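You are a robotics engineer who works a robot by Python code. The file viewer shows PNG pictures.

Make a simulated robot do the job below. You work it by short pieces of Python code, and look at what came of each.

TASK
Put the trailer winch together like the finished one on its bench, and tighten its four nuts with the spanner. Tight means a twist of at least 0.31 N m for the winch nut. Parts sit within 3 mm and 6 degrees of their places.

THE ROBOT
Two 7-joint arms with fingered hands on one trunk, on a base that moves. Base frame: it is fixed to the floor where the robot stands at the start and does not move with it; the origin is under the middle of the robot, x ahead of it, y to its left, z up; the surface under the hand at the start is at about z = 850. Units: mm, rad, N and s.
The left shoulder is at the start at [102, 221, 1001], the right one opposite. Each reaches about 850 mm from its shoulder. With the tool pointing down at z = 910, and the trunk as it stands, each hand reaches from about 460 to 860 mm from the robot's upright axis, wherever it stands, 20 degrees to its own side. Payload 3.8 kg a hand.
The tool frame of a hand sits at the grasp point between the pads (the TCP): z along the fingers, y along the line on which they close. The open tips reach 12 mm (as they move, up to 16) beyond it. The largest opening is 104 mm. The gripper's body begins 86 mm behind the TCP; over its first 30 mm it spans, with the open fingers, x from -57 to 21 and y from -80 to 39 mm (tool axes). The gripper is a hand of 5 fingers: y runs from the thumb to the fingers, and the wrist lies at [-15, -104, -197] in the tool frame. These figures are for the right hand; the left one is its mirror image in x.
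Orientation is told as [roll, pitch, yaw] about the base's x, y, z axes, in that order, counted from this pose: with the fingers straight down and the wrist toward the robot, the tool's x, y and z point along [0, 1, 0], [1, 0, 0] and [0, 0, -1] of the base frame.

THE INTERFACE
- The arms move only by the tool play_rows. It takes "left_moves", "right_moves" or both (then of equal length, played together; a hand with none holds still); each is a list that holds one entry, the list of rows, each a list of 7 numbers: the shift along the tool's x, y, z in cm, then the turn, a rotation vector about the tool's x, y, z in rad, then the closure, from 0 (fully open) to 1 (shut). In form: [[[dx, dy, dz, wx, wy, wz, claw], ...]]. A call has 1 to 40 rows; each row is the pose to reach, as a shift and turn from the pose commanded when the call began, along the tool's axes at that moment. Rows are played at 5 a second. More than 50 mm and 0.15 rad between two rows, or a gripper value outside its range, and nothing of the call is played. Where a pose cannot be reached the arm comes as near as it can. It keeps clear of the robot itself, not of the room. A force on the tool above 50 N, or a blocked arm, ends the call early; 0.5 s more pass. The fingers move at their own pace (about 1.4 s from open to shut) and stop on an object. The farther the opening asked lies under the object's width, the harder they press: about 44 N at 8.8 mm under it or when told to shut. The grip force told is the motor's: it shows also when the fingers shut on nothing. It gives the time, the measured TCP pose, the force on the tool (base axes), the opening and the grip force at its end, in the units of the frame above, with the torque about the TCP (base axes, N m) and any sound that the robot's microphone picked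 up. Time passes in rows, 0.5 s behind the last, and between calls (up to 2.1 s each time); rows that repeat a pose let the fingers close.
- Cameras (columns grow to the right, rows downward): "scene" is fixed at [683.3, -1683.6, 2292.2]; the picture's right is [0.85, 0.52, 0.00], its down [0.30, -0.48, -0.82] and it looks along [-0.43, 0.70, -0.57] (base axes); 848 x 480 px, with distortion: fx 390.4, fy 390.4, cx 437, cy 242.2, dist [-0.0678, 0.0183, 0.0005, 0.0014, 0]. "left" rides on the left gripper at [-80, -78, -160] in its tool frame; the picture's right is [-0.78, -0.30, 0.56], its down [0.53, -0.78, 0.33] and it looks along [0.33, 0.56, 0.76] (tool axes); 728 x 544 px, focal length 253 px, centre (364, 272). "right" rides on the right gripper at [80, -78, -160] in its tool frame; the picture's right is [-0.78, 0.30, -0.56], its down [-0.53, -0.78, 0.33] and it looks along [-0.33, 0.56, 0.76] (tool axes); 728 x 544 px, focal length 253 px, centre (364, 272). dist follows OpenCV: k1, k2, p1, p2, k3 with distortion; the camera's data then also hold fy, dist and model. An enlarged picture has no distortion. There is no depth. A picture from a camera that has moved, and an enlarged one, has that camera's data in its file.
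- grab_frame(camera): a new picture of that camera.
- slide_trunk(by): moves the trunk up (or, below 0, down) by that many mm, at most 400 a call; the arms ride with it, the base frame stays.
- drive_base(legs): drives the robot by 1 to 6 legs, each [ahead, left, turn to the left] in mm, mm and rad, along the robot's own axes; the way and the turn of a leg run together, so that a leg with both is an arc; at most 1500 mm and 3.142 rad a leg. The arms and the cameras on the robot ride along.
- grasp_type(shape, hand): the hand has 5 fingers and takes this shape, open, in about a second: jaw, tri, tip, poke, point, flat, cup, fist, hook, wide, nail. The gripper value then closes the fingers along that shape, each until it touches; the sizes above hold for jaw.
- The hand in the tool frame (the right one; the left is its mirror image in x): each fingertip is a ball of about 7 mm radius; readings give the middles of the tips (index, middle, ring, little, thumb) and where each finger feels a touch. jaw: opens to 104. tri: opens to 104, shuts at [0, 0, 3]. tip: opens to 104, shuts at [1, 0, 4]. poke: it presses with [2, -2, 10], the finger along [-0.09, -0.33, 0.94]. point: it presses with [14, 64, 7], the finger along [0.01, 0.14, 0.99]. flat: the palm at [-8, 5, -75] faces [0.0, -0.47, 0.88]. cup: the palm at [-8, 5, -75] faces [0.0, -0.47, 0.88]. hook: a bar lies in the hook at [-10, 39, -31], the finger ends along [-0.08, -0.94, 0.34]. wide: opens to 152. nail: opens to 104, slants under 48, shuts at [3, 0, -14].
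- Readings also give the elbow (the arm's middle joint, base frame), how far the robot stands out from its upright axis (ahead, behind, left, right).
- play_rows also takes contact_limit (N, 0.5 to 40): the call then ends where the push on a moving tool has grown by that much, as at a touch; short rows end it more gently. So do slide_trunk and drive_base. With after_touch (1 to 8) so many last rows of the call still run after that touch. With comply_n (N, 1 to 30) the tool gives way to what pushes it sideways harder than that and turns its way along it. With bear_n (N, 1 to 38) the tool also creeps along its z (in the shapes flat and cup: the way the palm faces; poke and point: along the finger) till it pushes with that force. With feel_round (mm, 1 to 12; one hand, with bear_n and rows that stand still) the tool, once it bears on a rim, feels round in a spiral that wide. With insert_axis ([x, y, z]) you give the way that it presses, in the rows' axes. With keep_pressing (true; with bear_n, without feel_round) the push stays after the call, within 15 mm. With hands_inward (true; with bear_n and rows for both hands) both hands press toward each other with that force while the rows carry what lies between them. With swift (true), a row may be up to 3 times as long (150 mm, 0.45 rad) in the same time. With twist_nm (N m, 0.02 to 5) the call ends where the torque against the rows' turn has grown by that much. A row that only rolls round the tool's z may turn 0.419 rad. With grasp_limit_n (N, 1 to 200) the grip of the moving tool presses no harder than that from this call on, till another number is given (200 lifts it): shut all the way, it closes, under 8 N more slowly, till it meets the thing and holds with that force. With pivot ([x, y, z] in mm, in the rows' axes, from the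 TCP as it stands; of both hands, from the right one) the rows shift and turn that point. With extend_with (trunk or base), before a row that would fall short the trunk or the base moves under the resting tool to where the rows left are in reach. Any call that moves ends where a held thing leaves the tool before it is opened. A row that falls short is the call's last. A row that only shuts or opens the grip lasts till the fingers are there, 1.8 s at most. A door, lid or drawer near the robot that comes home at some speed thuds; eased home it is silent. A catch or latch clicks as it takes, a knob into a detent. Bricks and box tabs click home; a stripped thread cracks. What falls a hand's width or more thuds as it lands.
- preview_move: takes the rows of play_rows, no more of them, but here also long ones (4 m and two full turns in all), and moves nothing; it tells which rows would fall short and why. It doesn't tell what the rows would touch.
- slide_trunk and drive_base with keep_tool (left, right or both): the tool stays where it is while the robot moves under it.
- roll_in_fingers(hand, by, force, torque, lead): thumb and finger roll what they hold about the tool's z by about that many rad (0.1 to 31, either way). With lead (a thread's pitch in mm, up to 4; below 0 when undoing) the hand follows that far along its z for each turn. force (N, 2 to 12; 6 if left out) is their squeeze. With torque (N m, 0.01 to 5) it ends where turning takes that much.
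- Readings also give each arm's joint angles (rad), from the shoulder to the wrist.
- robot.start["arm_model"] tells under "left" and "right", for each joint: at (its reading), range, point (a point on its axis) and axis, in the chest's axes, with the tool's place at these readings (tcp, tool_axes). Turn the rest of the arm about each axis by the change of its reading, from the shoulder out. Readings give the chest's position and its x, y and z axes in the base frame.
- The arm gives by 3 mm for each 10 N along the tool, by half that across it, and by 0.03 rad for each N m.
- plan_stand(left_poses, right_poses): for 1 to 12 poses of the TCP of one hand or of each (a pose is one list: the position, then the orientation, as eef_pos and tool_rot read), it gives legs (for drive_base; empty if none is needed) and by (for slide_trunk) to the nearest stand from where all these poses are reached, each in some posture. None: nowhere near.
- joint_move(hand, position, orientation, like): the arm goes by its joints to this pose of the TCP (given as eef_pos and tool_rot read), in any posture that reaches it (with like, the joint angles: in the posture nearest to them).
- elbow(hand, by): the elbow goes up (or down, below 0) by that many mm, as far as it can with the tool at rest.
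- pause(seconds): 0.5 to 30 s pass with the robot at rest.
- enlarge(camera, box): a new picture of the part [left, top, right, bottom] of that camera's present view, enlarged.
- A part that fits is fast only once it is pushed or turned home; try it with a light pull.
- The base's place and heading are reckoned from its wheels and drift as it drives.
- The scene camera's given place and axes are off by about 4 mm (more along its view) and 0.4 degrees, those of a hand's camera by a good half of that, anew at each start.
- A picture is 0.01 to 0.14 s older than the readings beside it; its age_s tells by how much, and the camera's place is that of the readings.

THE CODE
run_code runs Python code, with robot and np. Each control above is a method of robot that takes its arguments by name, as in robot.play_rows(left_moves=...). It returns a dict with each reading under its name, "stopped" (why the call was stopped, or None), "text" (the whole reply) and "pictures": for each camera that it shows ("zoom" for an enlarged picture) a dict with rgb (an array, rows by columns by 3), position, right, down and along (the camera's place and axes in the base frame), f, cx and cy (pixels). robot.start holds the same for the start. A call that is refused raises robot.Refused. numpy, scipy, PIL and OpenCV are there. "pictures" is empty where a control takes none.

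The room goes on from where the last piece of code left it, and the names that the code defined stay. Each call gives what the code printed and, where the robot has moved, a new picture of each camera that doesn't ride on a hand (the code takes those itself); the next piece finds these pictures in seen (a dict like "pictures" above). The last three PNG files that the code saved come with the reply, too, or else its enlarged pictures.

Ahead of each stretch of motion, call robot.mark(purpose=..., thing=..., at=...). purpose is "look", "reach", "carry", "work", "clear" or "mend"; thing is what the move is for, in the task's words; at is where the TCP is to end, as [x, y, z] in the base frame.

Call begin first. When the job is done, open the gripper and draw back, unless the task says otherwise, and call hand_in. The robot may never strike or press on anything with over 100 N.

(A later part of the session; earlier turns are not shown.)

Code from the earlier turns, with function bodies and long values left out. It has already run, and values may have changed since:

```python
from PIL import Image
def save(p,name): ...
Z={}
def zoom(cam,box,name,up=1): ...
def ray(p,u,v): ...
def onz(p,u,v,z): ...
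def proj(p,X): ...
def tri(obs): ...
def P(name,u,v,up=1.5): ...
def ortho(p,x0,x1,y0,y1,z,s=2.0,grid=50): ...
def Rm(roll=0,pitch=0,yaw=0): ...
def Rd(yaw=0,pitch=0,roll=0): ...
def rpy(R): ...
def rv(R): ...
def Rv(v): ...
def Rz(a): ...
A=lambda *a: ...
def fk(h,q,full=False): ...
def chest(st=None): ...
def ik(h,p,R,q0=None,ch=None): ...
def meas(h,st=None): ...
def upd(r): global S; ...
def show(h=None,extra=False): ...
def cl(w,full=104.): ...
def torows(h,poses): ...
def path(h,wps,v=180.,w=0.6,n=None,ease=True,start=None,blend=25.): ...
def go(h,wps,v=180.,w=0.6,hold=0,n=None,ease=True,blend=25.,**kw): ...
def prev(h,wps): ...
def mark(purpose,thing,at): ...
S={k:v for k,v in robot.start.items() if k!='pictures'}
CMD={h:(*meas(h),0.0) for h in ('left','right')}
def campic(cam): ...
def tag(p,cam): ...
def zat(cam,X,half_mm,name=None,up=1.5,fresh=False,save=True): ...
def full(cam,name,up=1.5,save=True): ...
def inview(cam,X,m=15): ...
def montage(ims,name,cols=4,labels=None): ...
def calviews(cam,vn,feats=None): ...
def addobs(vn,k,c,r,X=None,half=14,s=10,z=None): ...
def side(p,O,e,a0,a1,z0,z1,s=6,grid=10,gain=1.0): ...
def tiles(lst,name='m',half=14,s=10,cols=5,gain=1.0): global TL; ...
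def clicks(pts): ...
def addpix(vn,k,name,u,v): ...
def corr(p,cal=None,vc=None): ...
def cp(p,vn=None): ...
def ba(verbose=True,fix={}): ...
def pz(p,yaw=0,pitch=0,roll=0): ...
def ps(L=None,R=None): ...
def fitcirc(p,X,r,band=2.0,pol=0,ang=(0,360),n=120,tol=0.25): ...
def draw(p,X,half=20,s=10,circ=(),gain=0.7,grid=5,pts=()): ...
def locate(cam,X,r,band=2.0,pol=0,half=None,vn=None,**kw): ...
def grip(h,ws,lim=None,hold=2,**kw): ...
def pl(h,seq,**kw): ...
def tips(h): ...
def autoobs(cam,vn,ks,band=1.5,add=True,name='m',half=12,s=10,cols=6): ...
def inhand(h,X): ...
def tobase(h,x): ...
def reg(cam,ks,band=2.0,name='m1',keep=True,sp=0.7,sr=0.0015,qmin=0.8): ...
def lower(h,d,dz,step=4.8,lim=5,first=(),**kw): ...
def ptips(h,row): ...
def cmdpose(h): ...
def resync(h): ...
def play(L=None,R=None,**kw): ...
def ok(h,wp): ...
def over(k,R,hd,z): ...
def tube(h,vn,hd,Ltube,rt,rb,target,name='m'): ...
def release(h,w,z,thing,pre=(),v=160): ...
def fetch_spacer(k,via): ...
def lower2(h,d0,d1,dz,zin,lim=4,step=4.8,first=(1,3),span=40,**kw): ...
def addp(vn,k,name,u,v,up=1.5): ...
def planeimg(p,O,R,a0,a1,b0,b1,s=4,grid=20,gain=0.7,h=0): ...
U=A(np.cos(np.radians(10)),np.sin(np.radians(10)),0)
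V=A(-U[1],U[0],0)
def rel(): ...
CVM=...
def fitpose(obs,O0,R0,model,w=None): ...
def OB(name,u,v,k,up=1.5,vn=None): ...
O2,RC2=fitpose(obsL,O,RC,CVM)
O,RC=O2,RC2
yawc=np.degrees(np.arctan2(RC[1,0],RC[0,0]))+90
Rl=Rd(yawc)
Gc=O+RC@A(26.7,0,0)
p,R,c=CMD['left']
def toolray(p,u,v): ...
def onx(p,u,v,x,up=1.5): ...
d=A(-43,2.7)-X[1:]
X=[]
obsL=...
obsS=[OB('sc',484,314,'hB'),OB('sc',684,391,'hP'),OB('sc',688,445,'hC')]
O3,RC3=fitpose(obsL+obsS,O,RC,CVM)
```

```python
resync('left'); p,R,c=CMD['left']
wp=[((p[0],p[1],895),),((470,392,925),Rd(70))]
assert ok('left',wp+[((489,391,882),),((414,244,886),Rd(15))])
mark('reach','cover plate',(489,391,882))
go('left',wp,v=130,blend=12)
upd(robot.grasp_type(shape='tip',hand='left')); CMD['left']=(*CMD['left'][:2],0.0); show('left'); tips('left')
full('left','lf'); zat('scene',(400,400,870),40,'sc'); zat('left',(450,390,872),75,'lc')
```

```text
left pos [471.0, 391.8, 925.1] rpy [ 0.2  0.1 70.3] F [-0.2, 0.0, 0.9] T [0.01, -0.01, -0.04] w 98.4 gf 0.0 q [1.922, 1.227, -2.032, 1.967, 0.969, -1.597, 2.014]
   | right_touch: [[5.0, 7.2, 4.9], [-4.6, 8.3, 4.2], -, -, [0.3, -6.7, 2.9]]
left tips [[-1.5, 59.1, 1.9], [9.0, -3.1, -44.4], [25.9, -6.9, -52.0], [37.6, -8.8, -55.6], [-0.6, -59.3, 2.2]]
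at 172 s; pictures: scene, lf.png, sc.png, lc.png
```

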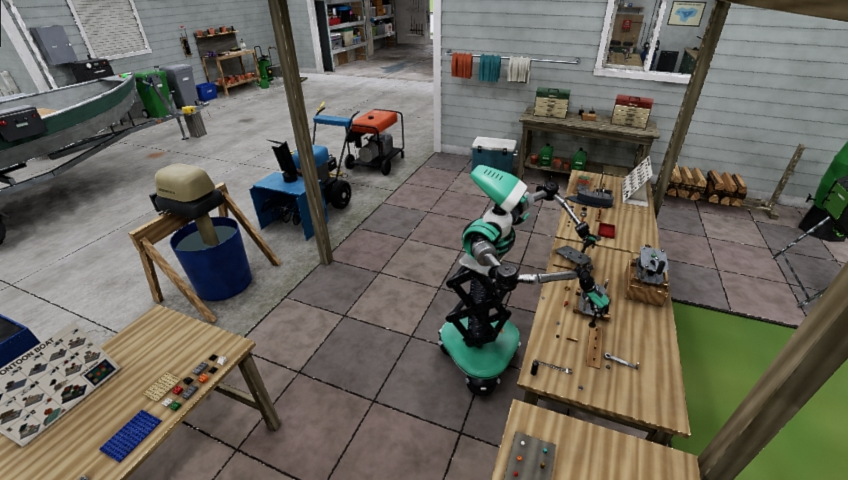

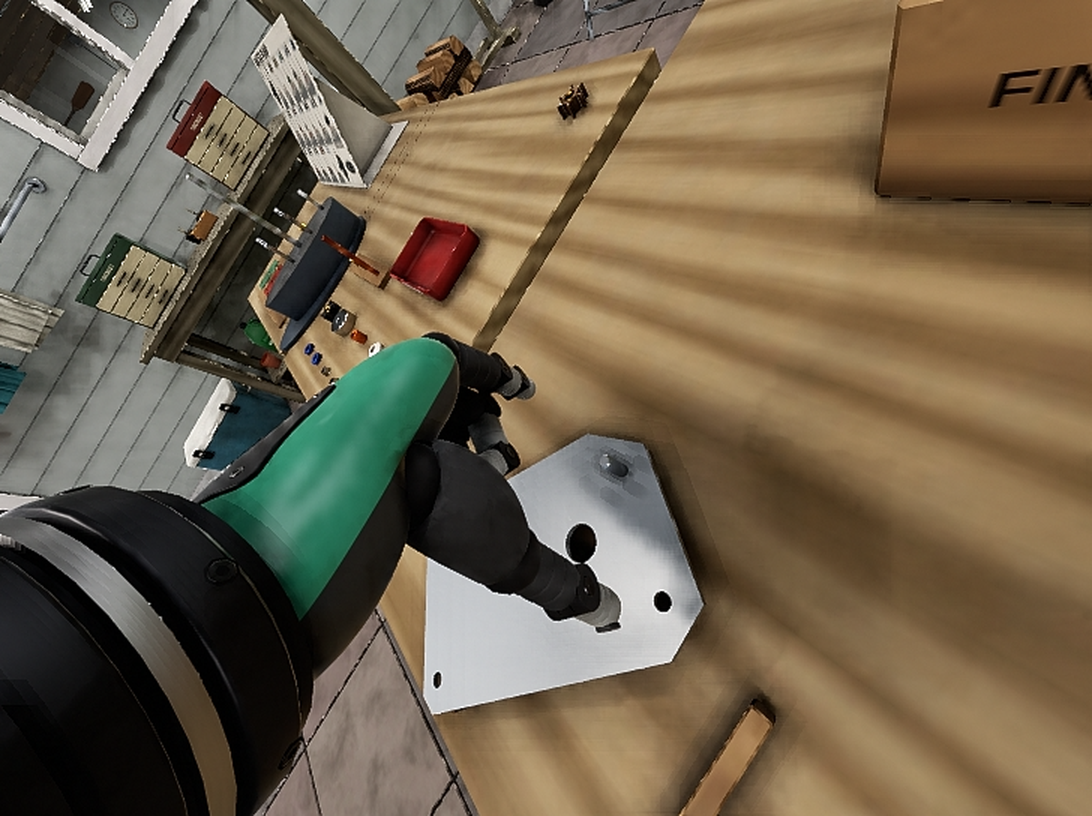

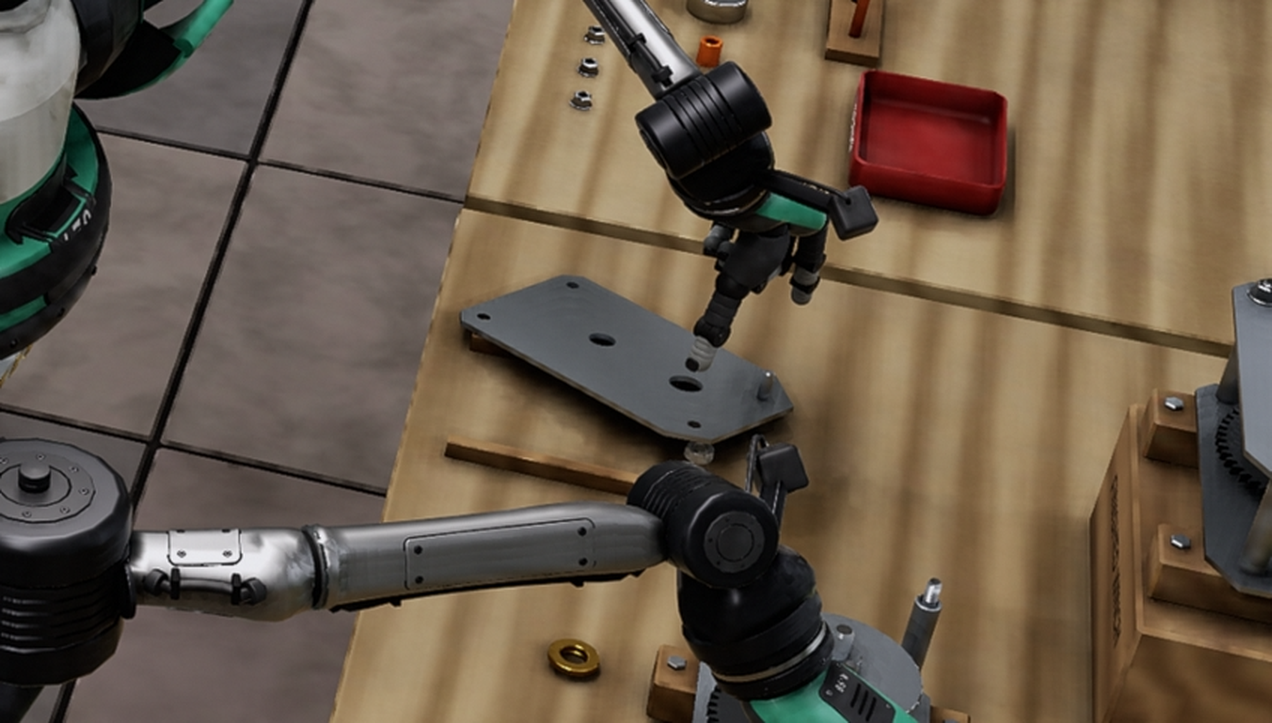

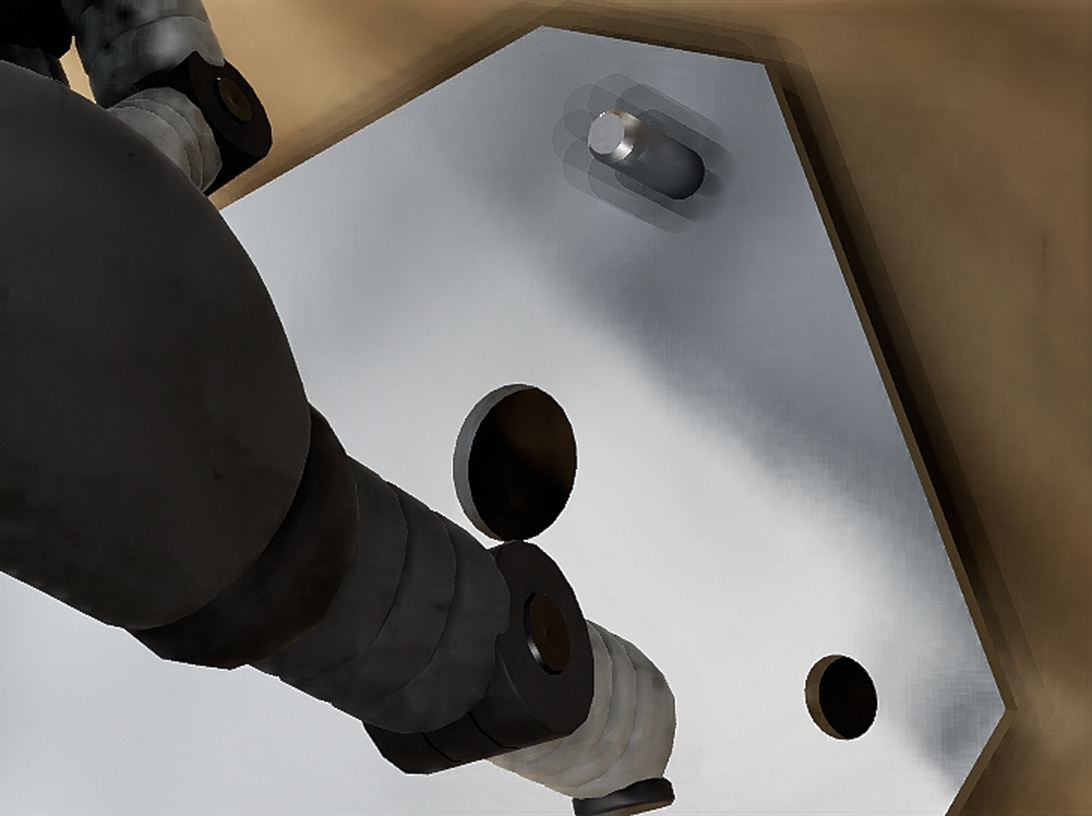

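```python
obsL=[OB('lc',515,462,'hP'),OB('lc',841,697,'hC'),OB('lc',542,26,'c0'),OB('lc',764,64,'c1'),OB('lc',1005,710,'c2'),OB('lf',671,661,'c3'),OB('lf',437,680,'hB'),OB('lc',606,134,'pin')]
obsS=[OB('sc',484,317,'hB'),OB('sc',572,285,'hA'),OB('sc',602,340,'hX'),OB('sc',685,384,'hP'),OB('sc',694,424,'hC')]
O,RC=fitpose(obsL+obsS,O,RC,CVM); print(O,RC)
pin0=O+RC@A(111,30.3,0); pin11=O+RC@A(111,30.3,10); print(pin0,pin11,O+RC@A(111,30.3,21))
from scipy.optimize import minimize_scalar
OUT=np.array([(-79,-56),(-69,-66),(105.2,-66),(129,-48),(129,40.2),(94.8,66),(-69,66),(-79,56)],float)
def r2(a): return np.array([[np.cos(a),-np.sin(a)],[np.sin(a),np.cos(a)]])
PINL=A(111,30.3); COML=A(23.7,0)
def contacts(pin,th,v0=326):
    Q=pin+(OUT-PINL)@r2(th).T; us=[]
    for a,b in zip(Q,np.roll(Q,-1,0)):
        if (a[1]-v0)*(b[1]-v0)<0: us.append(a[0]+(b[0]-a[0])*(v0-a[1])/(b[1]-a[1]))
    if len(us)<2: return None
    c=[A(np.clip(u_,355,495),v0) for u_ in sorted(us)]; com=pin+r2(th)@(COML-PINL)
    w=np.linalg.solve(np.array([[*c[0],1],[*c[1],1],[*pin,1]]).T,A(*com,1)); return c,w,com
def simdrag(pins,th,tors=0.0,dyaw=0.0):
    out=[]
    for a,b in zip(pins,pins[1:]):
        c,w,com=contacts(a,th); w=np.clip(w,0,None)
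        f=lambda d:sum(w[i]*np.linalg.norm(b+r2(d)@(c[i]-a)-c[i]) for i in (0,1))+tors*abs(d-dyaw)
        th+=minimize_scalar(f,bounds=(-.1,.1),method='bounded',options={'xatol':1e-6}).x; out.append((b,th,w,com))
    return out
uv=lambda X:A(X@U,X@V)
th0=np.arctan2(RC[1,0],RC[0,0])-np.radians(10); a0=uv(pin0); a1=A(448,168); print(a0,np.degrees(th0))
for mid in [(540,215),(520,225),(500,235),(550,190),(520,190)]:
  for tors in (0,8):
    t=np.linspace(0,1,100)[:,None]; pins=(1-t)**2*a0+2*t*(1-t)*A(*mid)+t**2*a1
    o_=simdrag(pins,th0,tors,np.radians(-55)/99); print(mid,tors,[(round(np.degrees(x[1])),x[2].round(2).tolist()) for x in o_[10::22]],'com',o_[-1][3].round())
```

```text
fit res [0.26 0.08 0.35 0.17 0.08 0.27 0.13 0.2  0.07 0.54 0.19 0.41 0.43]
[375.891 410.124 869.007] [[ 0.906  0.423 -0.018]
 [-0.417  0.9    0.13 ]
 [ 0.071 -0.11   0.991]]
[489.276 391.094 873.564] [489.095 392.391 883.478] [488.896 393.818 894.383]
[549.755 300.191] -34.71246224852174
(540, 215) 0 [(-40, [0.34, 0.43, 0.24]), (-51, [0.39, 0.24, 0.38]), (-62, [0.41, 0.17, 0.42]), (-74, [0.41, 0.15, 0.44]), (-87, [0.41, 0.13, 0.46])] com [414. 254.]
(540, 215) 8 [(-40, [0.33, 0.43, 0.24]), (-51, [0.39, 0.24, 0.38]), (-62, [0.41, 0.17, 0.42]), (-74, [0.41, 0.15, 0.44]), (-87, [0.41, 0.13, 0.46])] com [414. 254.]
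(520, 225) 0 [(-41, [0.33, 0.49, 0.18]), (-52, [0.4, 0.28, 0.31]), (-64, [0.43, 0.2, 0.37]), (-76, [0.42, 0.17, 0.41]), (-88, [0.4, 0.15, 0.45])] com [416. 255.]
(520, 225) 8 [(-41, [0.33, 0.48, 0.18]), (-52, [0.4, 0.29, 0.31]), (-64, [0.43, 0.21, 0.37]), (-76, [0.41, 0.18, 0.41]), (-89, [0.4, 0.15, 0.45])] com [416. 255.]
(500, 235) 0 [(-42, [0.33, 0.56, 0.11]), (-54, [0.42, 0.35, 0.23]), (-67, [0.44, 0.25, 0.31]), (-79, [0.42, 0.2, 0.37]), (-90, [0.39, 0.17, 0.44])] com [418. 257.]
(500, 235) 8 [(-41, [0.34, 0.52, 0.14]), (-53, [0.43, 0.32, 0.25]), (-65, [0.45, 0.23, 0.32]), (-78, [0.43, 0.19, 0.38]), (-89, [0.39, 0.16, 0.45])] com [417. 256.]
(550, 190) 0 [(-42, [0.33, 0.41, 0.26]), (-54, [0.36, 0.23, 0.41]), (-64, [0.37, 0.17, 0.46]), (-75, [0.38, 0.15, 0.47]), (-88, [0.4, 0.14, 0.46])] com [416. 254.]
(550, 190) 8 [(-42, [0.33, 0.4, 0.27]), (-54, [0.36, 0.23, 0.41]), (-64, [0.37, 0.17, 0.46]), (-75, [0.38, 0.15, 0.47]), (-88, [0.4, 0.14, 0.46])] com [416. 254.]
(520, 190) 0 [(-42, [0.35, 0.4, 0.25]), (-55, [0.4, 0.22, 0.38]), (-67, [0.4, 0.16, 0.43]), (-77, [0.4, 0.14, 0.45]), (-87, [0.41, 0.13, 0.46])] com [414. 254.]
(520, 190) 8 [(-42, [0.35, 0.39, 0.25]), (-55, [0.4, 0.21, 0.39]), (-67, [0.41, 0.16, 0.44]), (-77, [0.4, 0.14, 0.45]), (-87, [0.41, 0.13, 0.46])] com [415. 254.]
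at 172 s; pictures: none, as the robot has not moved
```

```python
resync('left'); R70=Rd(70); pg=O+RC@A(111,30.3,12)
T=A(pg[0],pg[1],885.8)-R70@A(-1.0,0,0)
seq=path('left',[((T[0],T[1],910),R70,cl(30)),(T,R70,cl(22))],v=80,blend=8)
seq+=[(T,R70,cl(22))]
pl('left',seq); show('left'); tips('left')
z=zat('left',pg,25,'g'); zz=cp(z); print(fitcirc(zz,O+RC@A(111,30.3,21),2.97,2.0), O+RC@A(111,30.3,21))
```

```text
left pos [486.2, 393.5, 887.0] rpy [ 0.2  0.1 70.3] F [-1.1, 0.2, -0.8] T [-0.02, 0.0, -0.01] w 21.7 gf 0.0 q [1.822, 1.148, -2.042, 1.859, 0.935, -1.504, 2.051]
   | right_touch: [[4.5, 6.6, 4.4], [-5.2, 8.6, 3.6], -, -, [-0.2, -6.3, 2.8]]
   | left joints allow a turn about the tool's z of: [4.363, -1.396]
left tips [[-0.3, 18.1, 4.4], [9.1, -3.2, -47.1], [25.0, -6.8, -54.9], [37.5, -8.1, -61.3], [0.1, -18.7, 4.1]]
(array([487.853, 393.886, 894.383]), np.float64(2.8033534205746897), np.float64(1.0)) [488.896 393.818 894.383]
at 175 s; pictures: scene, g.png
```

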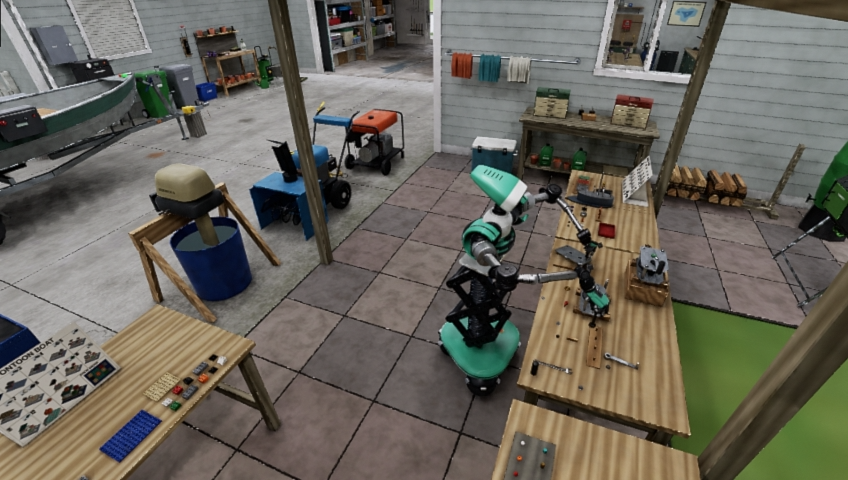

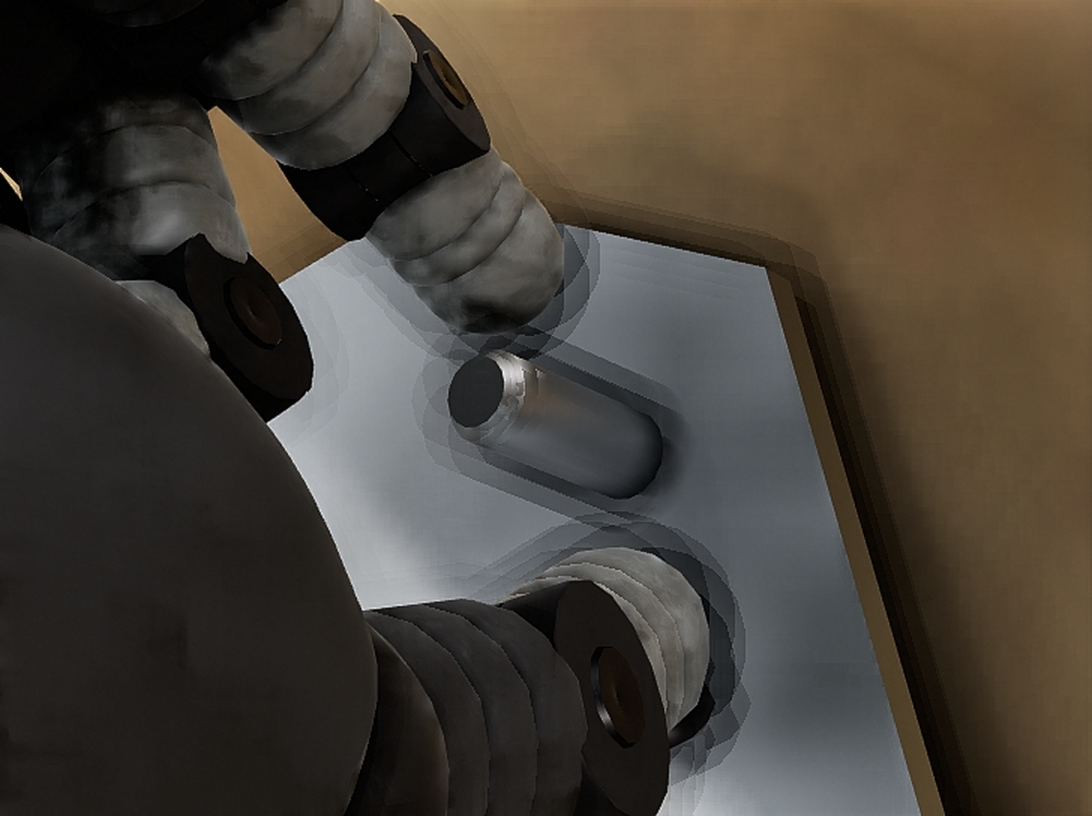

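```python
p,R,c=CMD['left']; p=p+R@A(-1.2,0,1.2)
pl('left',[(p,R,cl(w)) for w in (20,16,11,6,0,0,0)],grasp_limit_n=14); show('left'); tips('left')
zat('left',pg,25,'g')
a0=uv(p); a1=A(450,168)+(a0-uv(pin0))*[1,0]
def dragpath(t0,t1,n):
    out=[]
    for i in range(1,n+1):
        x=i/n; x=x*x*(3-2*x); t=t0+(t1-t0)*x; q=(1-t)**2*a0+2*t*(1-t)*A(515,228)+t*t*a1
        out.append((U*q[0]+V*q[1]+A(0,0,p[2]+3.5*min(1,t*2.5)),Rd(70-52*t),1.0))
    return out
dp=dragpath(0,1,20); print(ok('left',[(x[0],x[1]) for x in dp]))
```

```text
left pos [489.4, 392.3, 885.1] rpy [ 0.   0.2 70.1] F [0.7, -0.5, 1.3] T [0.0, 0.0, 0.02] w 7.3 gf 6.3 q [1.82, 1.145, -2.04, 1.854, 0.935, -1.501, 2.049]
   | left_mean force: [0.29, -0.03, 0.39]
   | left_touch: [[-0.8, 3.9, 3.3], -, -, -, [0.3, -4.0, 2.7]]
   | right_mean force: [0.27, 0.14, -1.46]
   | right_touch: [[4.6, 6.8, 3.6], [-5.2, 7.9, 3.3], -, -, [-0.7, -6.1, 3.5]]
   | left joints allow a turn about the tool's z of: [4.363, -1.396]
left tips [[-1.1, 9.2, 3.6], [7.9, -1.4, -59.5], [25.7, -5.0, -65.2], [36.8, -6.0, -70.7], [-1.4, -9.4, 2.4]]
True
at 177 s; pictures: scene, g.png
```

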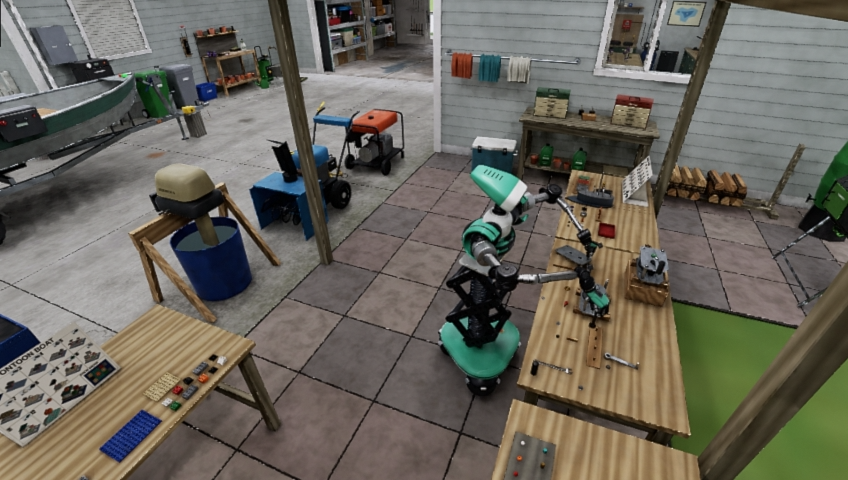

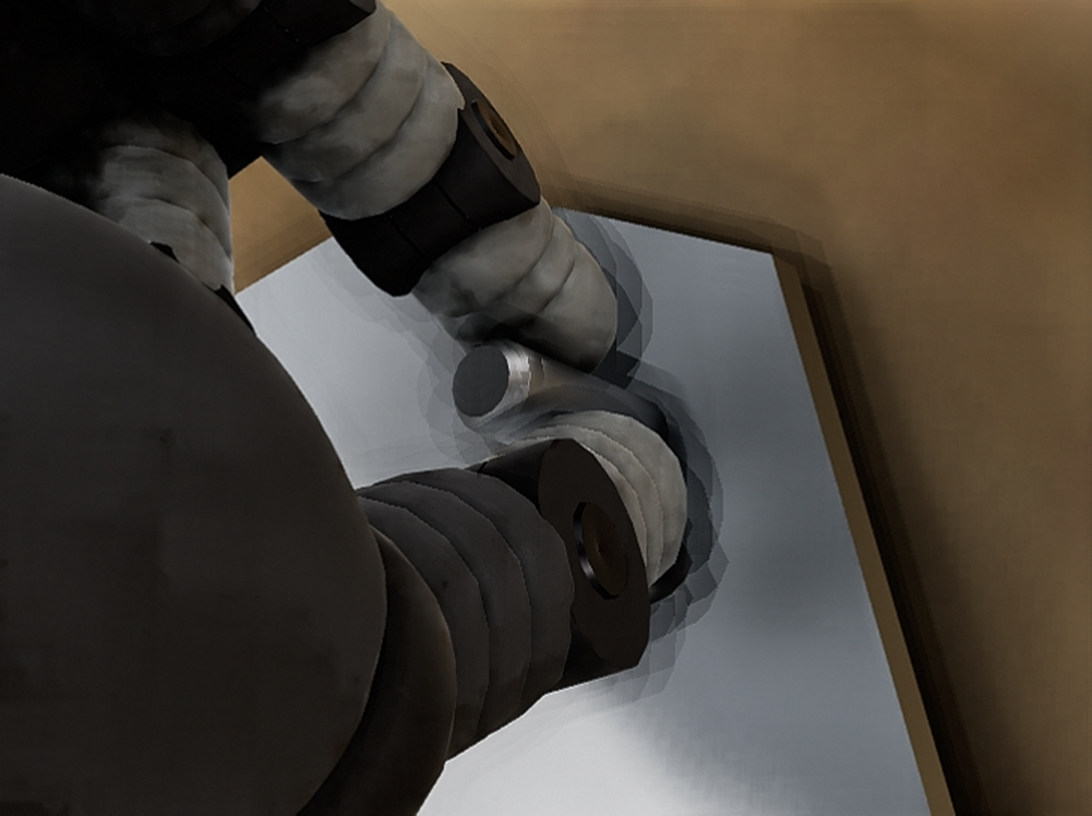

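```python
mark('carry','cover plate',dp[-1][0])
r=pl('left',[CMD['left']]+dragpath(0,0.5,12)); show('left'); tips('left')
full('left','lf'); zat('scene',(400,350,870),40,'sc'); zat('left',tobase('left',(0,0,3)),25,'g')
```

```text
STOPPED: stopped in row 11 (left hand): the held thing left the tool; the commanded pose is now the measured one
left pos [465.9, 331.5, 889.0] rpy [ 0.2  0.1 49.3] F [0.1, -0.4, 0.7] T [-0.01, -0.04, -0.03] w 0.1 gf 6.8 q [1.815, 1.206, -2.032, 2.089, 0.808, -1.429, 1.897]
   | right_touch: [[5.4, 6.4, 3.6], [-5.1, 8.1, 2.9], -, -, [0.2, -6.7, 3.0]]
   | left joints allow a turn about the tool's z of: [4.363, -1.396]
   | stopped in row 11 (left hand): the held thing left the tool; the commanded pose is now the measured one
left tips [[-0.8, 6.2, 6.0], [8.9, -2.7, -47.1], [25.4, -7.1, -55.6], [36.1, -8.2, -62.8], [-0.1, -6.7, 2.5]]
at 180 s; pictures: scene, lf.png, sc.png, g.png
```

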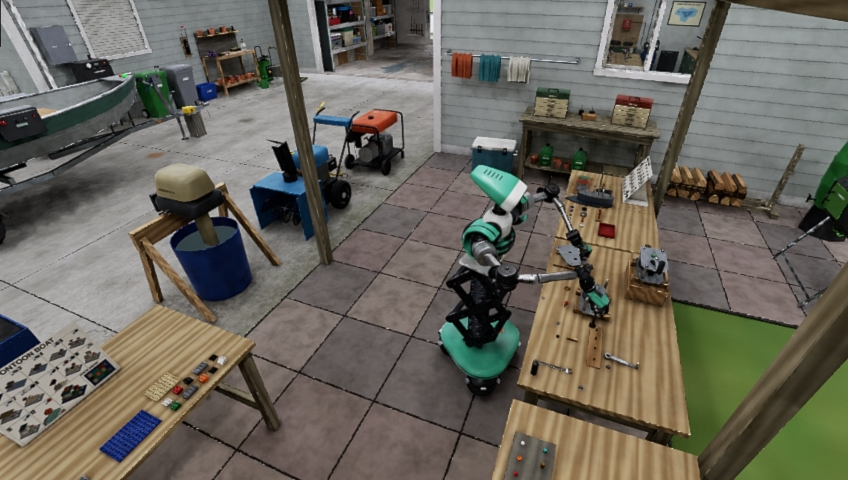

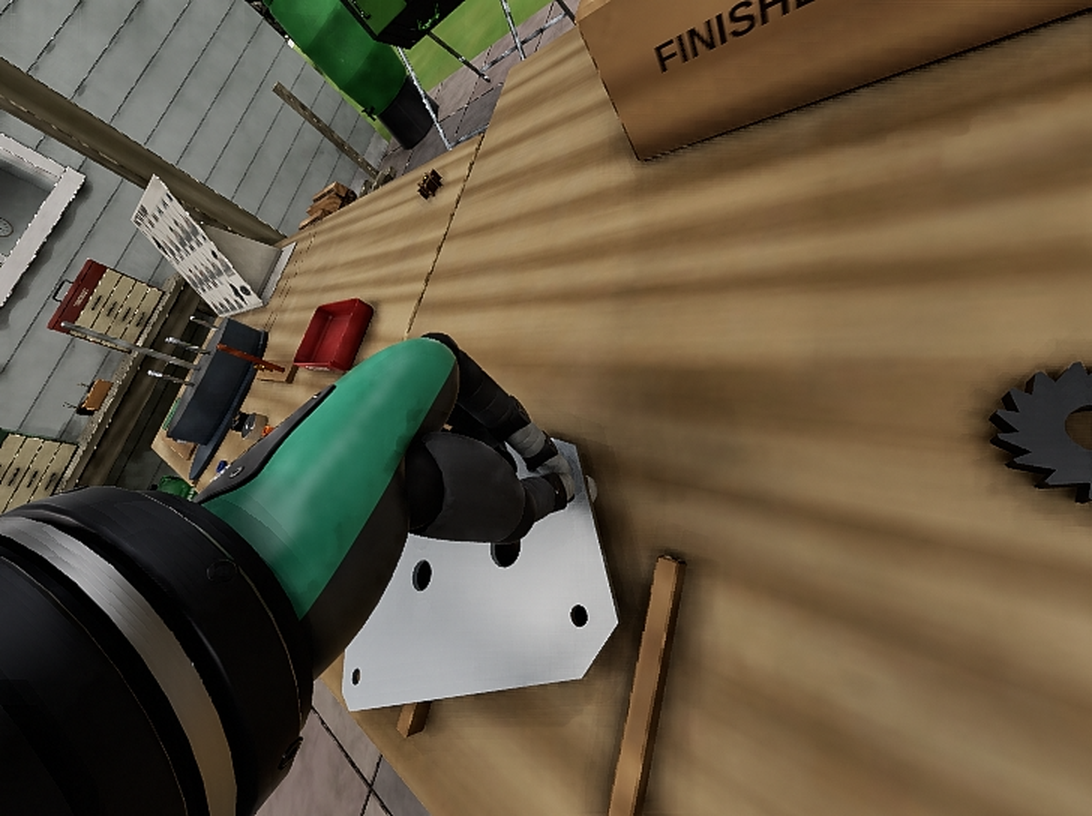

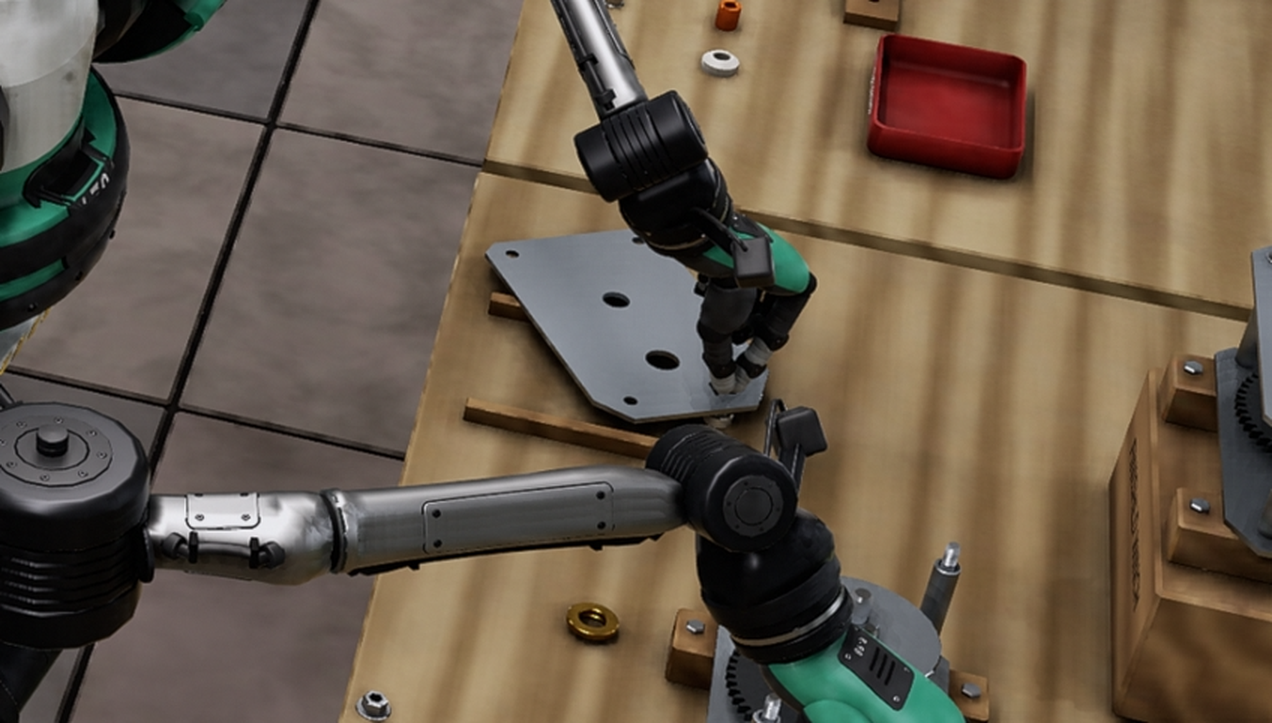

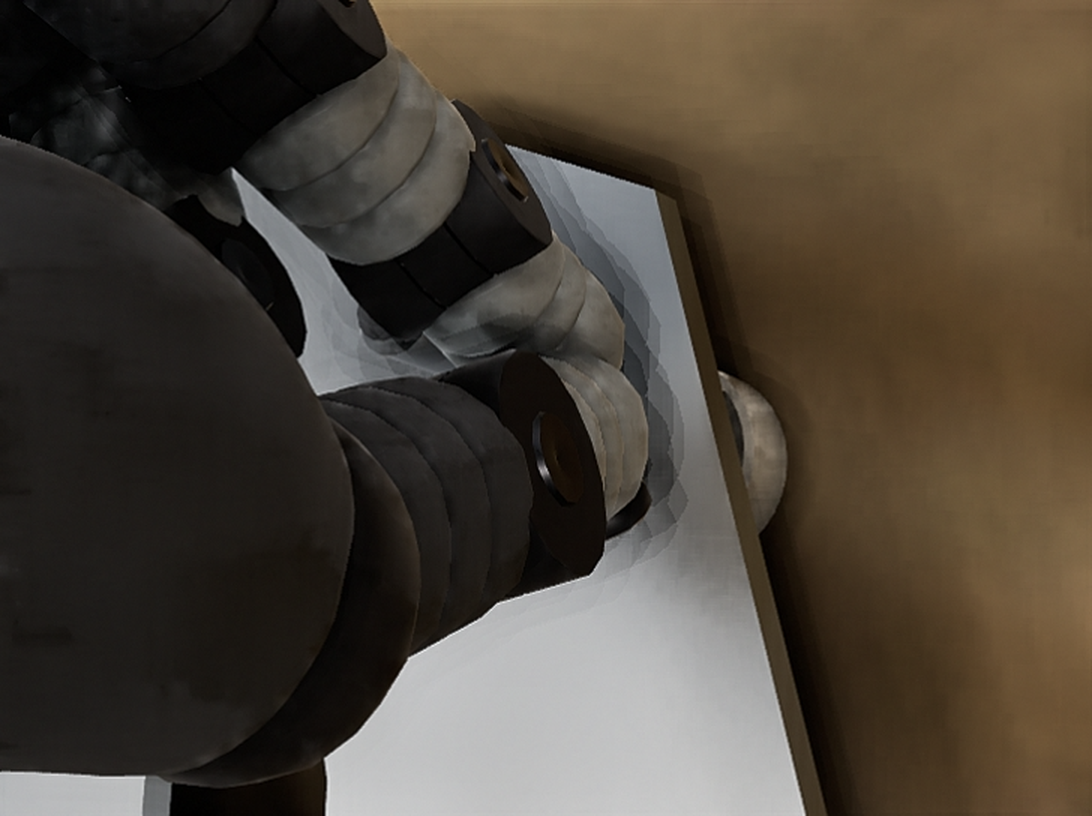

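```python
obsL=[OB('lf',579,615,'hC'),OB('lf',421,575,'hX'),OB('g',654,188,'c1'),OB('lf',618,623,'c2'),OB('lf',583,678,'c3'),OB('lf',356,677,'hB')]
obsS=[OB('sc',512,254,'hB'),OB('sc',616,299,'hX'),OB('sc',662,359,'hP'),OB('sc',630,401,'hC')]
O,RC=fitpose(obsL+obsS,O,Rz(-22)@RC,CVM); print(O,RC,np.degrees(np.arctan2(RC[1,0],RC[0,0])))
for nm,s_ in (('pinbase',(111,30.3,0)),('pintop',(111,30.3,21)),('com',(23.7,0,0)),('c1',(129,40,-4)),('c2',(129,-48,-4)),('c3',(105,-66,-4)),('hP',(71,0,0)),('tailA',(-69,66,-4)),('tailB',(-79,-56,-4))): X=O+RC@A(*s_); print(nm,X.round(1),uv(X).round(1))
print(inhand('left',O+RC@A(111,30.3,21)))
z=zat('right',(440,330,860),70,'rz') if inview('right',(440,330,860)) else print('not in right view')
zs=cp(zat('scene',(420,370,865),30)); im=ortho(zs,300,540,240,520,853,4,20); Image.fromarray((255*(im/255.)**0.5).astype(np.uint8)).save('o1.png')
```

```text
fit res [0.4  0.33 0.45 0.12 0.38 0.23 0.34 0.47 0.63 0.46]
[372.417 411.094 870.457] [[ 0.655  0.756 -0.006]
 [-0.756  0.655 -0.007]
 [-0.002  0.009  1.   ]] -49.08423952819351
pinbase [468.  347.1 870.5] [521.2 260.5]
pintop [467.9 346.9 891.5] [521.  260.4]
com [387.9 393.2 870.4] [450.3 319.8]
c1 [487.2 339.8 866.6] [538.8 250.1]
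c2 [420.7 282.2 865.8] [463.3 204.9]
c3 [391.3 288.6 865.7] [435.5 216.2]
hP [418.9 357.4 870.3] [474.6 279.3]
tailA [377.1 506.5 867.2] [459.3 433.3]
tailB [278.4 434.1 866.1] [349.5 379.2]
[ 8.552 12.974 -2.518]
not in right view
at 180 s; pictures: o1.png
```

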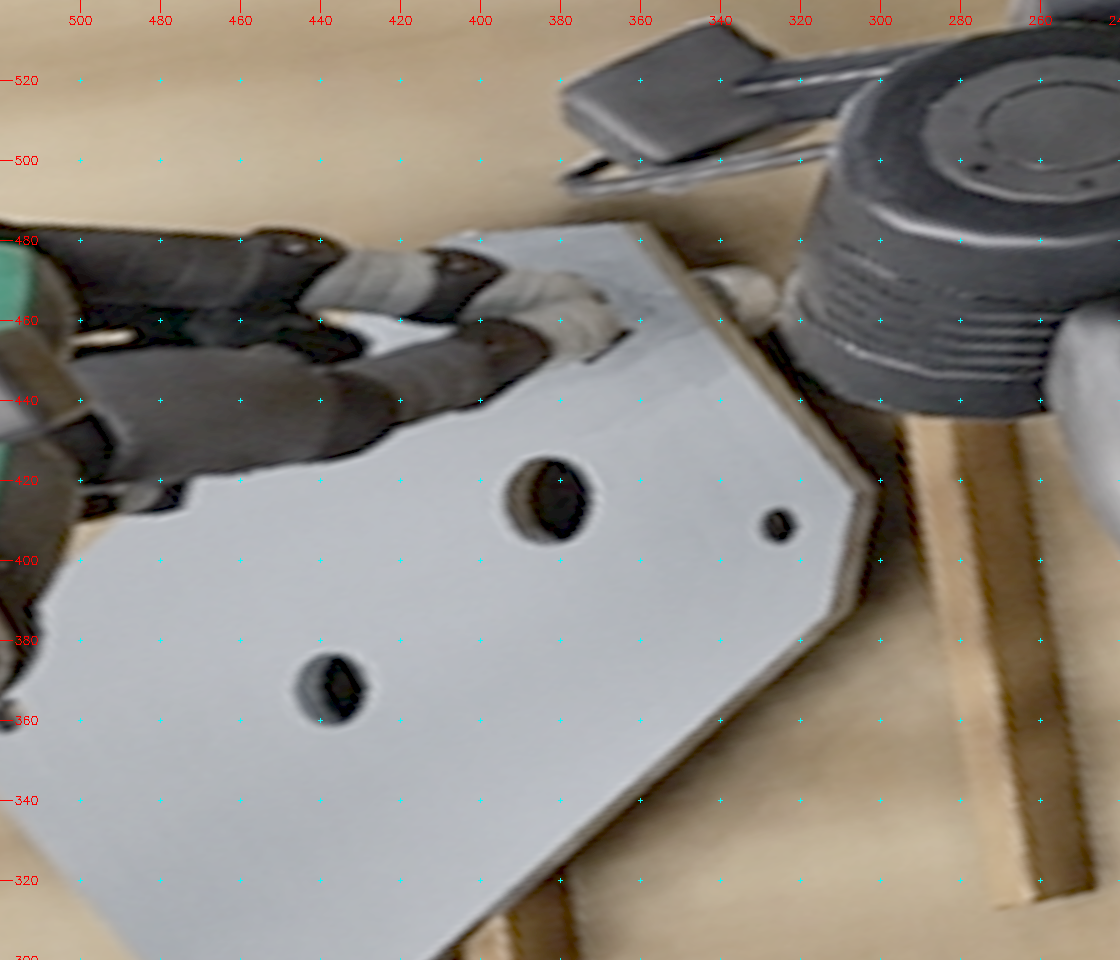

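```python
resync('left'); p,R,c=CMD['left']
hP=O+RC@A(71.1,0,0); pn=O+RC@A(111,30.3,0); e=(pn-hP); e[2]=0; e/=np.linalg.norm(e); yawp=np.degrees(np.arctan2(e[1],e[0])); print(yawp)
Rp=Rd(yawp,-14); ZB=3.2
thumb_t=A(0,-30.2,3.0)
Tg=hP+e*2+A(0,0,-ZB-2.5)-Rp@thumb_t; print(Tg)
wp=[((p[0],p[1],925),),(Tg+A(0,0,45),Rp)]
Fin=Tg.copy()
assert ok('left',wp+[(Tg,),(U*437+V*187+A(0,0,Tg[2]),Rd(-43,-14))])
mark('mend','cover plate',Tg)
go('left',wp,v=120,blend=10)
upd(robot.grasp_type(shape='tri',hand='left')); CMD['left']=(*CMD['left'][:2],0.0)
go('left',[(Tg+A(0,0,30),Rp,cl(46)),(Tg+A(0,0,17),)],v=60,hold=1,blend=3); show('left'); tips('left')
zat('left',(hP+pn)/2,50,'lc'); zat('scene',(420,350,870),40,'sc')
```

```text
-11.872669155594302
[448.907 351.075 874.852]
left pos [449.1, 350.5, 892.5] rpy [  0.1 -14.  -11.7] F [0.2, -0.7, -0.4] T [0.0, -0.02, -0.01] w 46.0 gf 0.2 q [1.698, 1.738, -1.986, 2.18, 0.808, -0.433, 0.66]
   | right_touch: [[6.0, 6.9, 3.7], [-5.1, 7.9, 2.7], -, -, [-0.7, -5.9, 2.1]]
   | left joints allow a turn about the tool's z of: [0.0, -2.269]
left tips [[-9.3, 29.4, 3.3], [8.9, 29.9, 3.9], [26.0, -7.1, -55.1], [36.0, -8.1, -60.9], [-0.2, -31.1, 2.8]]
at 187 s; pictures: scene, lc.png, sc.png
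```

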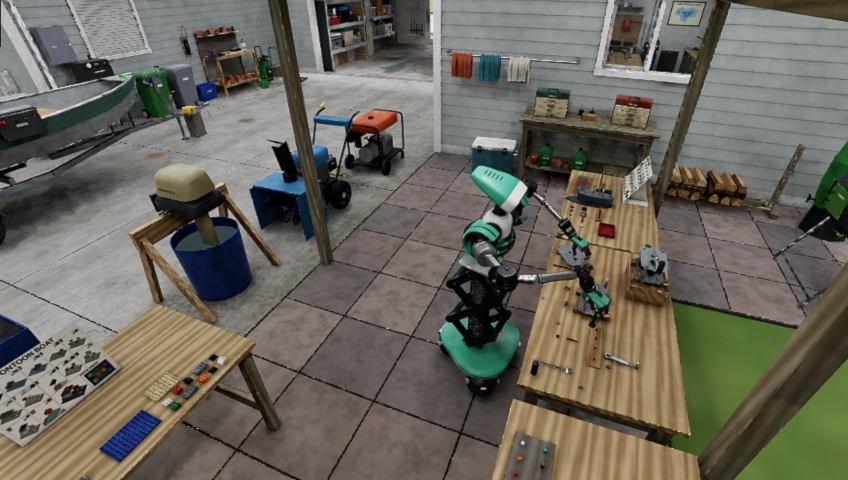

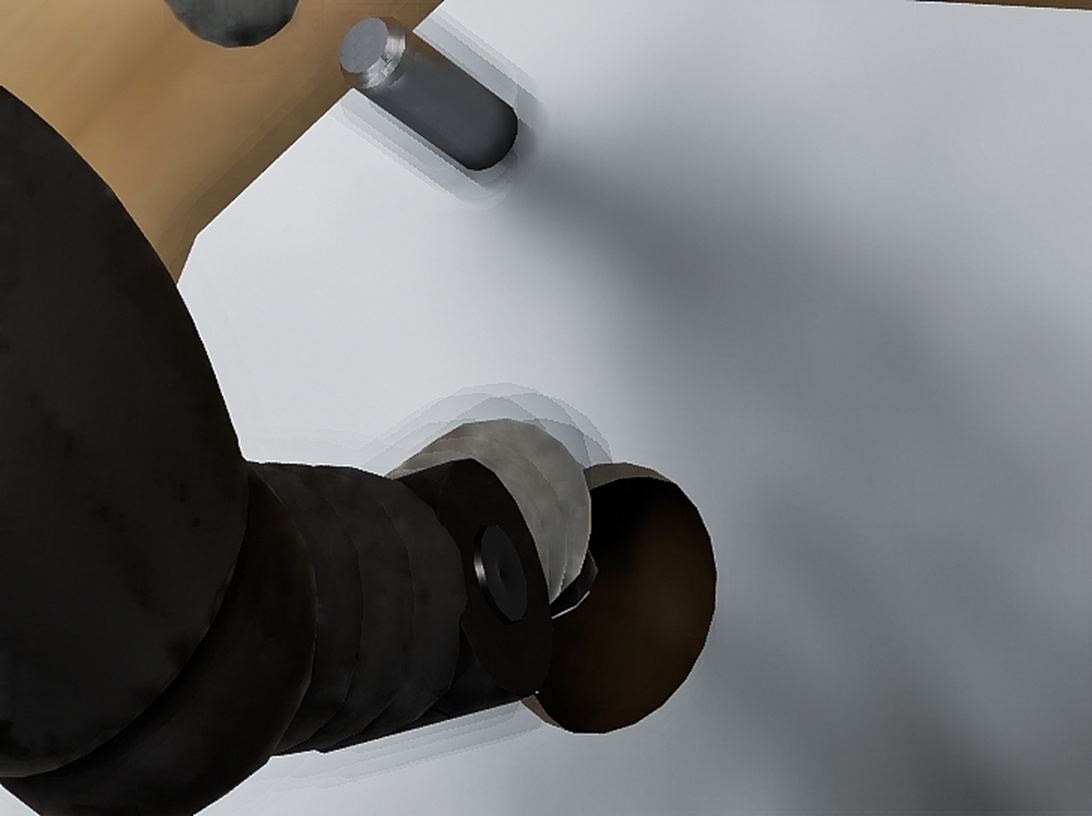

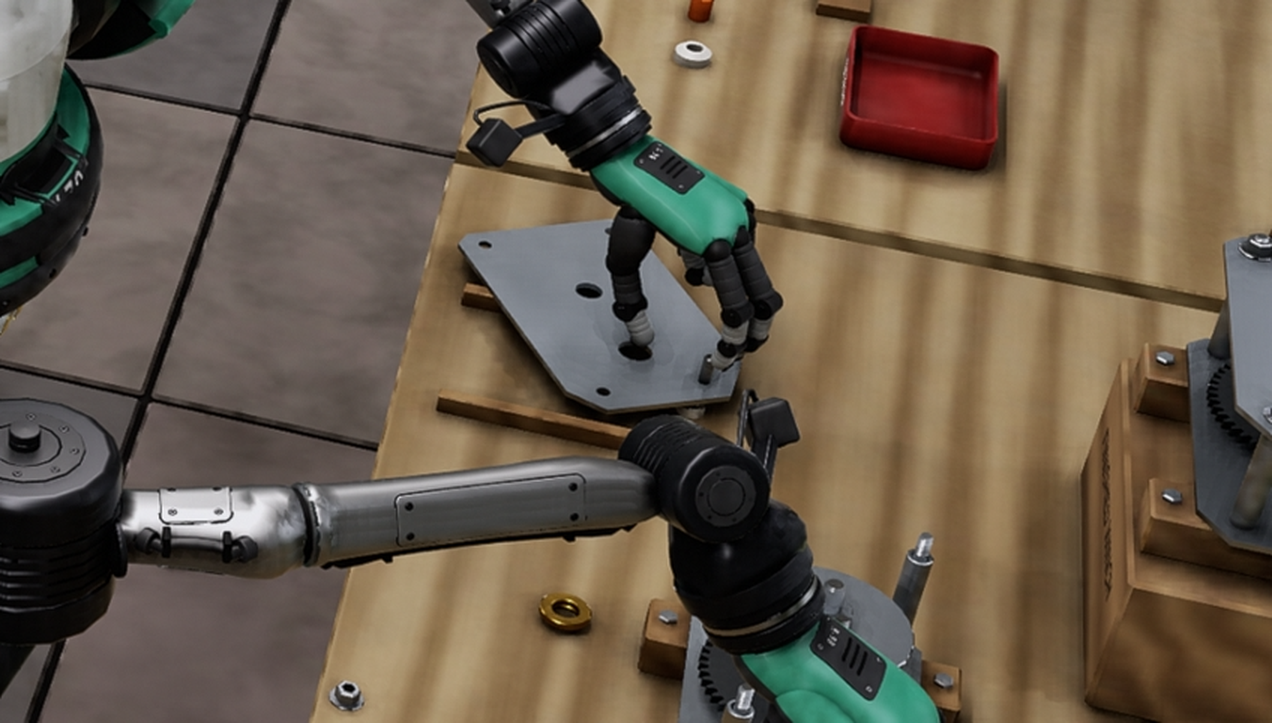

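```python
z=cp(Z['lc']); Ch,rr,q=fitcirc(z,hP,11.15,2.5,ang=(-160,-10)); print(Ch,rr,q,hP)
Ct,rr,q=fitcirc(z,O+RC@A(111,30.3,21),2.9,2.5); print(Ct,rr,q,O+RC@A(111,30.3,21))
tp=np.array([tobase('left',t) for t in S['left_fingertips']]); print(tp.round(1))
ep=A(-e[1],e[0],0)
print('thumb-hole along/across',(tp[4]-Ch)@e,(tp[4]-Ch)@ep,' fingers-pin',(tp[:2].mean(0)-Ct)@e,(tp[:2].mean(0)-Ct)@ep)
```

```text
[418.56  358.086 870.335] 11.397262509807545 0.9666666666666667 [418.984 357.366 870.335]
[467.878 347.419 891.54 ] 2.979929850852525 0.9583333333333334 [467.893 346.907 891.54 ]
[[475.9 335.4 896.4]
 [480.2 353.1 896. ]
 [434.5 380.  944.3]
 [434.3 390.3 949.7]
 [420.2 356.3 882.2]]
thumb-hole along/across 1.956091901171805 -1.4034766253472037  fingers-pin 10.628234601769885 -0.9791611936687322
at 187 s; pictures: none, as the robot has not moved
```

```python
p,R,c=CMD['left']; p=p+ep*1.2-A(0,0,17.6)
seq=path('left',[(p,R,c)],v=35)+[(p,R,c)]
pl('left',seq); show('left')
pl('left',[(p,R,cl(w)) for w in (42,38,34,28,20,10,10)],grasp_limit_n=12); show('left'); tips('left')
zat('left',(hP+pn)/2+A(0,0,5),55,'lc'); zat('scene',(420,350,870),40,'sc')
```

```text
left pos [448.3, 351.4, 873.7] rpy [  0.1 -14.  -11.7] F [0.7, 0.4, 0.0] T [0.02, 0.02, 0.02] w 46.6 gf 0.0 q [1.688, 1.712, -2.035, 2.15, 0.702, -0.391, 0.75]
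   | right_touch: [[5.7, 7.5, 3.5], [-5.8, 7.6, 3.2], -, -, [0.4, -6.0, 3.7]]
   | left joints allow a turn about the tool's z of: [0.0, -2.269]
left pos [449.8, 352.1, 874.7] rpy [  0.1 -14.  -11.7] F [-0.7, 0.4, 1.5] T [0.0, 0.0, 0.01] w 18.8 gf 5.2 q [1.688, 1.714, -2.033, 2.152, 0.703, -0.393, 0.75]
   | left_mean force: [-1.22, 0.35, 0.29]
   | left_touch: [-, [2.2, 29.5, -0.5], -, -, [-0.1, -10.8, 8.7]]
   | right_mean force: [-0.02, 0.06, -1.42]
   | right_touch: [[5.8, 6.7, 3.5], [-4.8, 8.0, 3.9], -, -, [-0.7, -6.1, 3.4]]
   | left joints allow a turn about the tool's z of: [0.0, -2.269]
left tips [[-7.4, 14.9, 3.3], [9.0, 14.3, 3.4], [26.0, -4.4, -64.4], [37.1, -4.6, -69.8], [-0.5, -12.1, 2.0]]
at 191 s; pictures: scene, lc.png, sc.png
```

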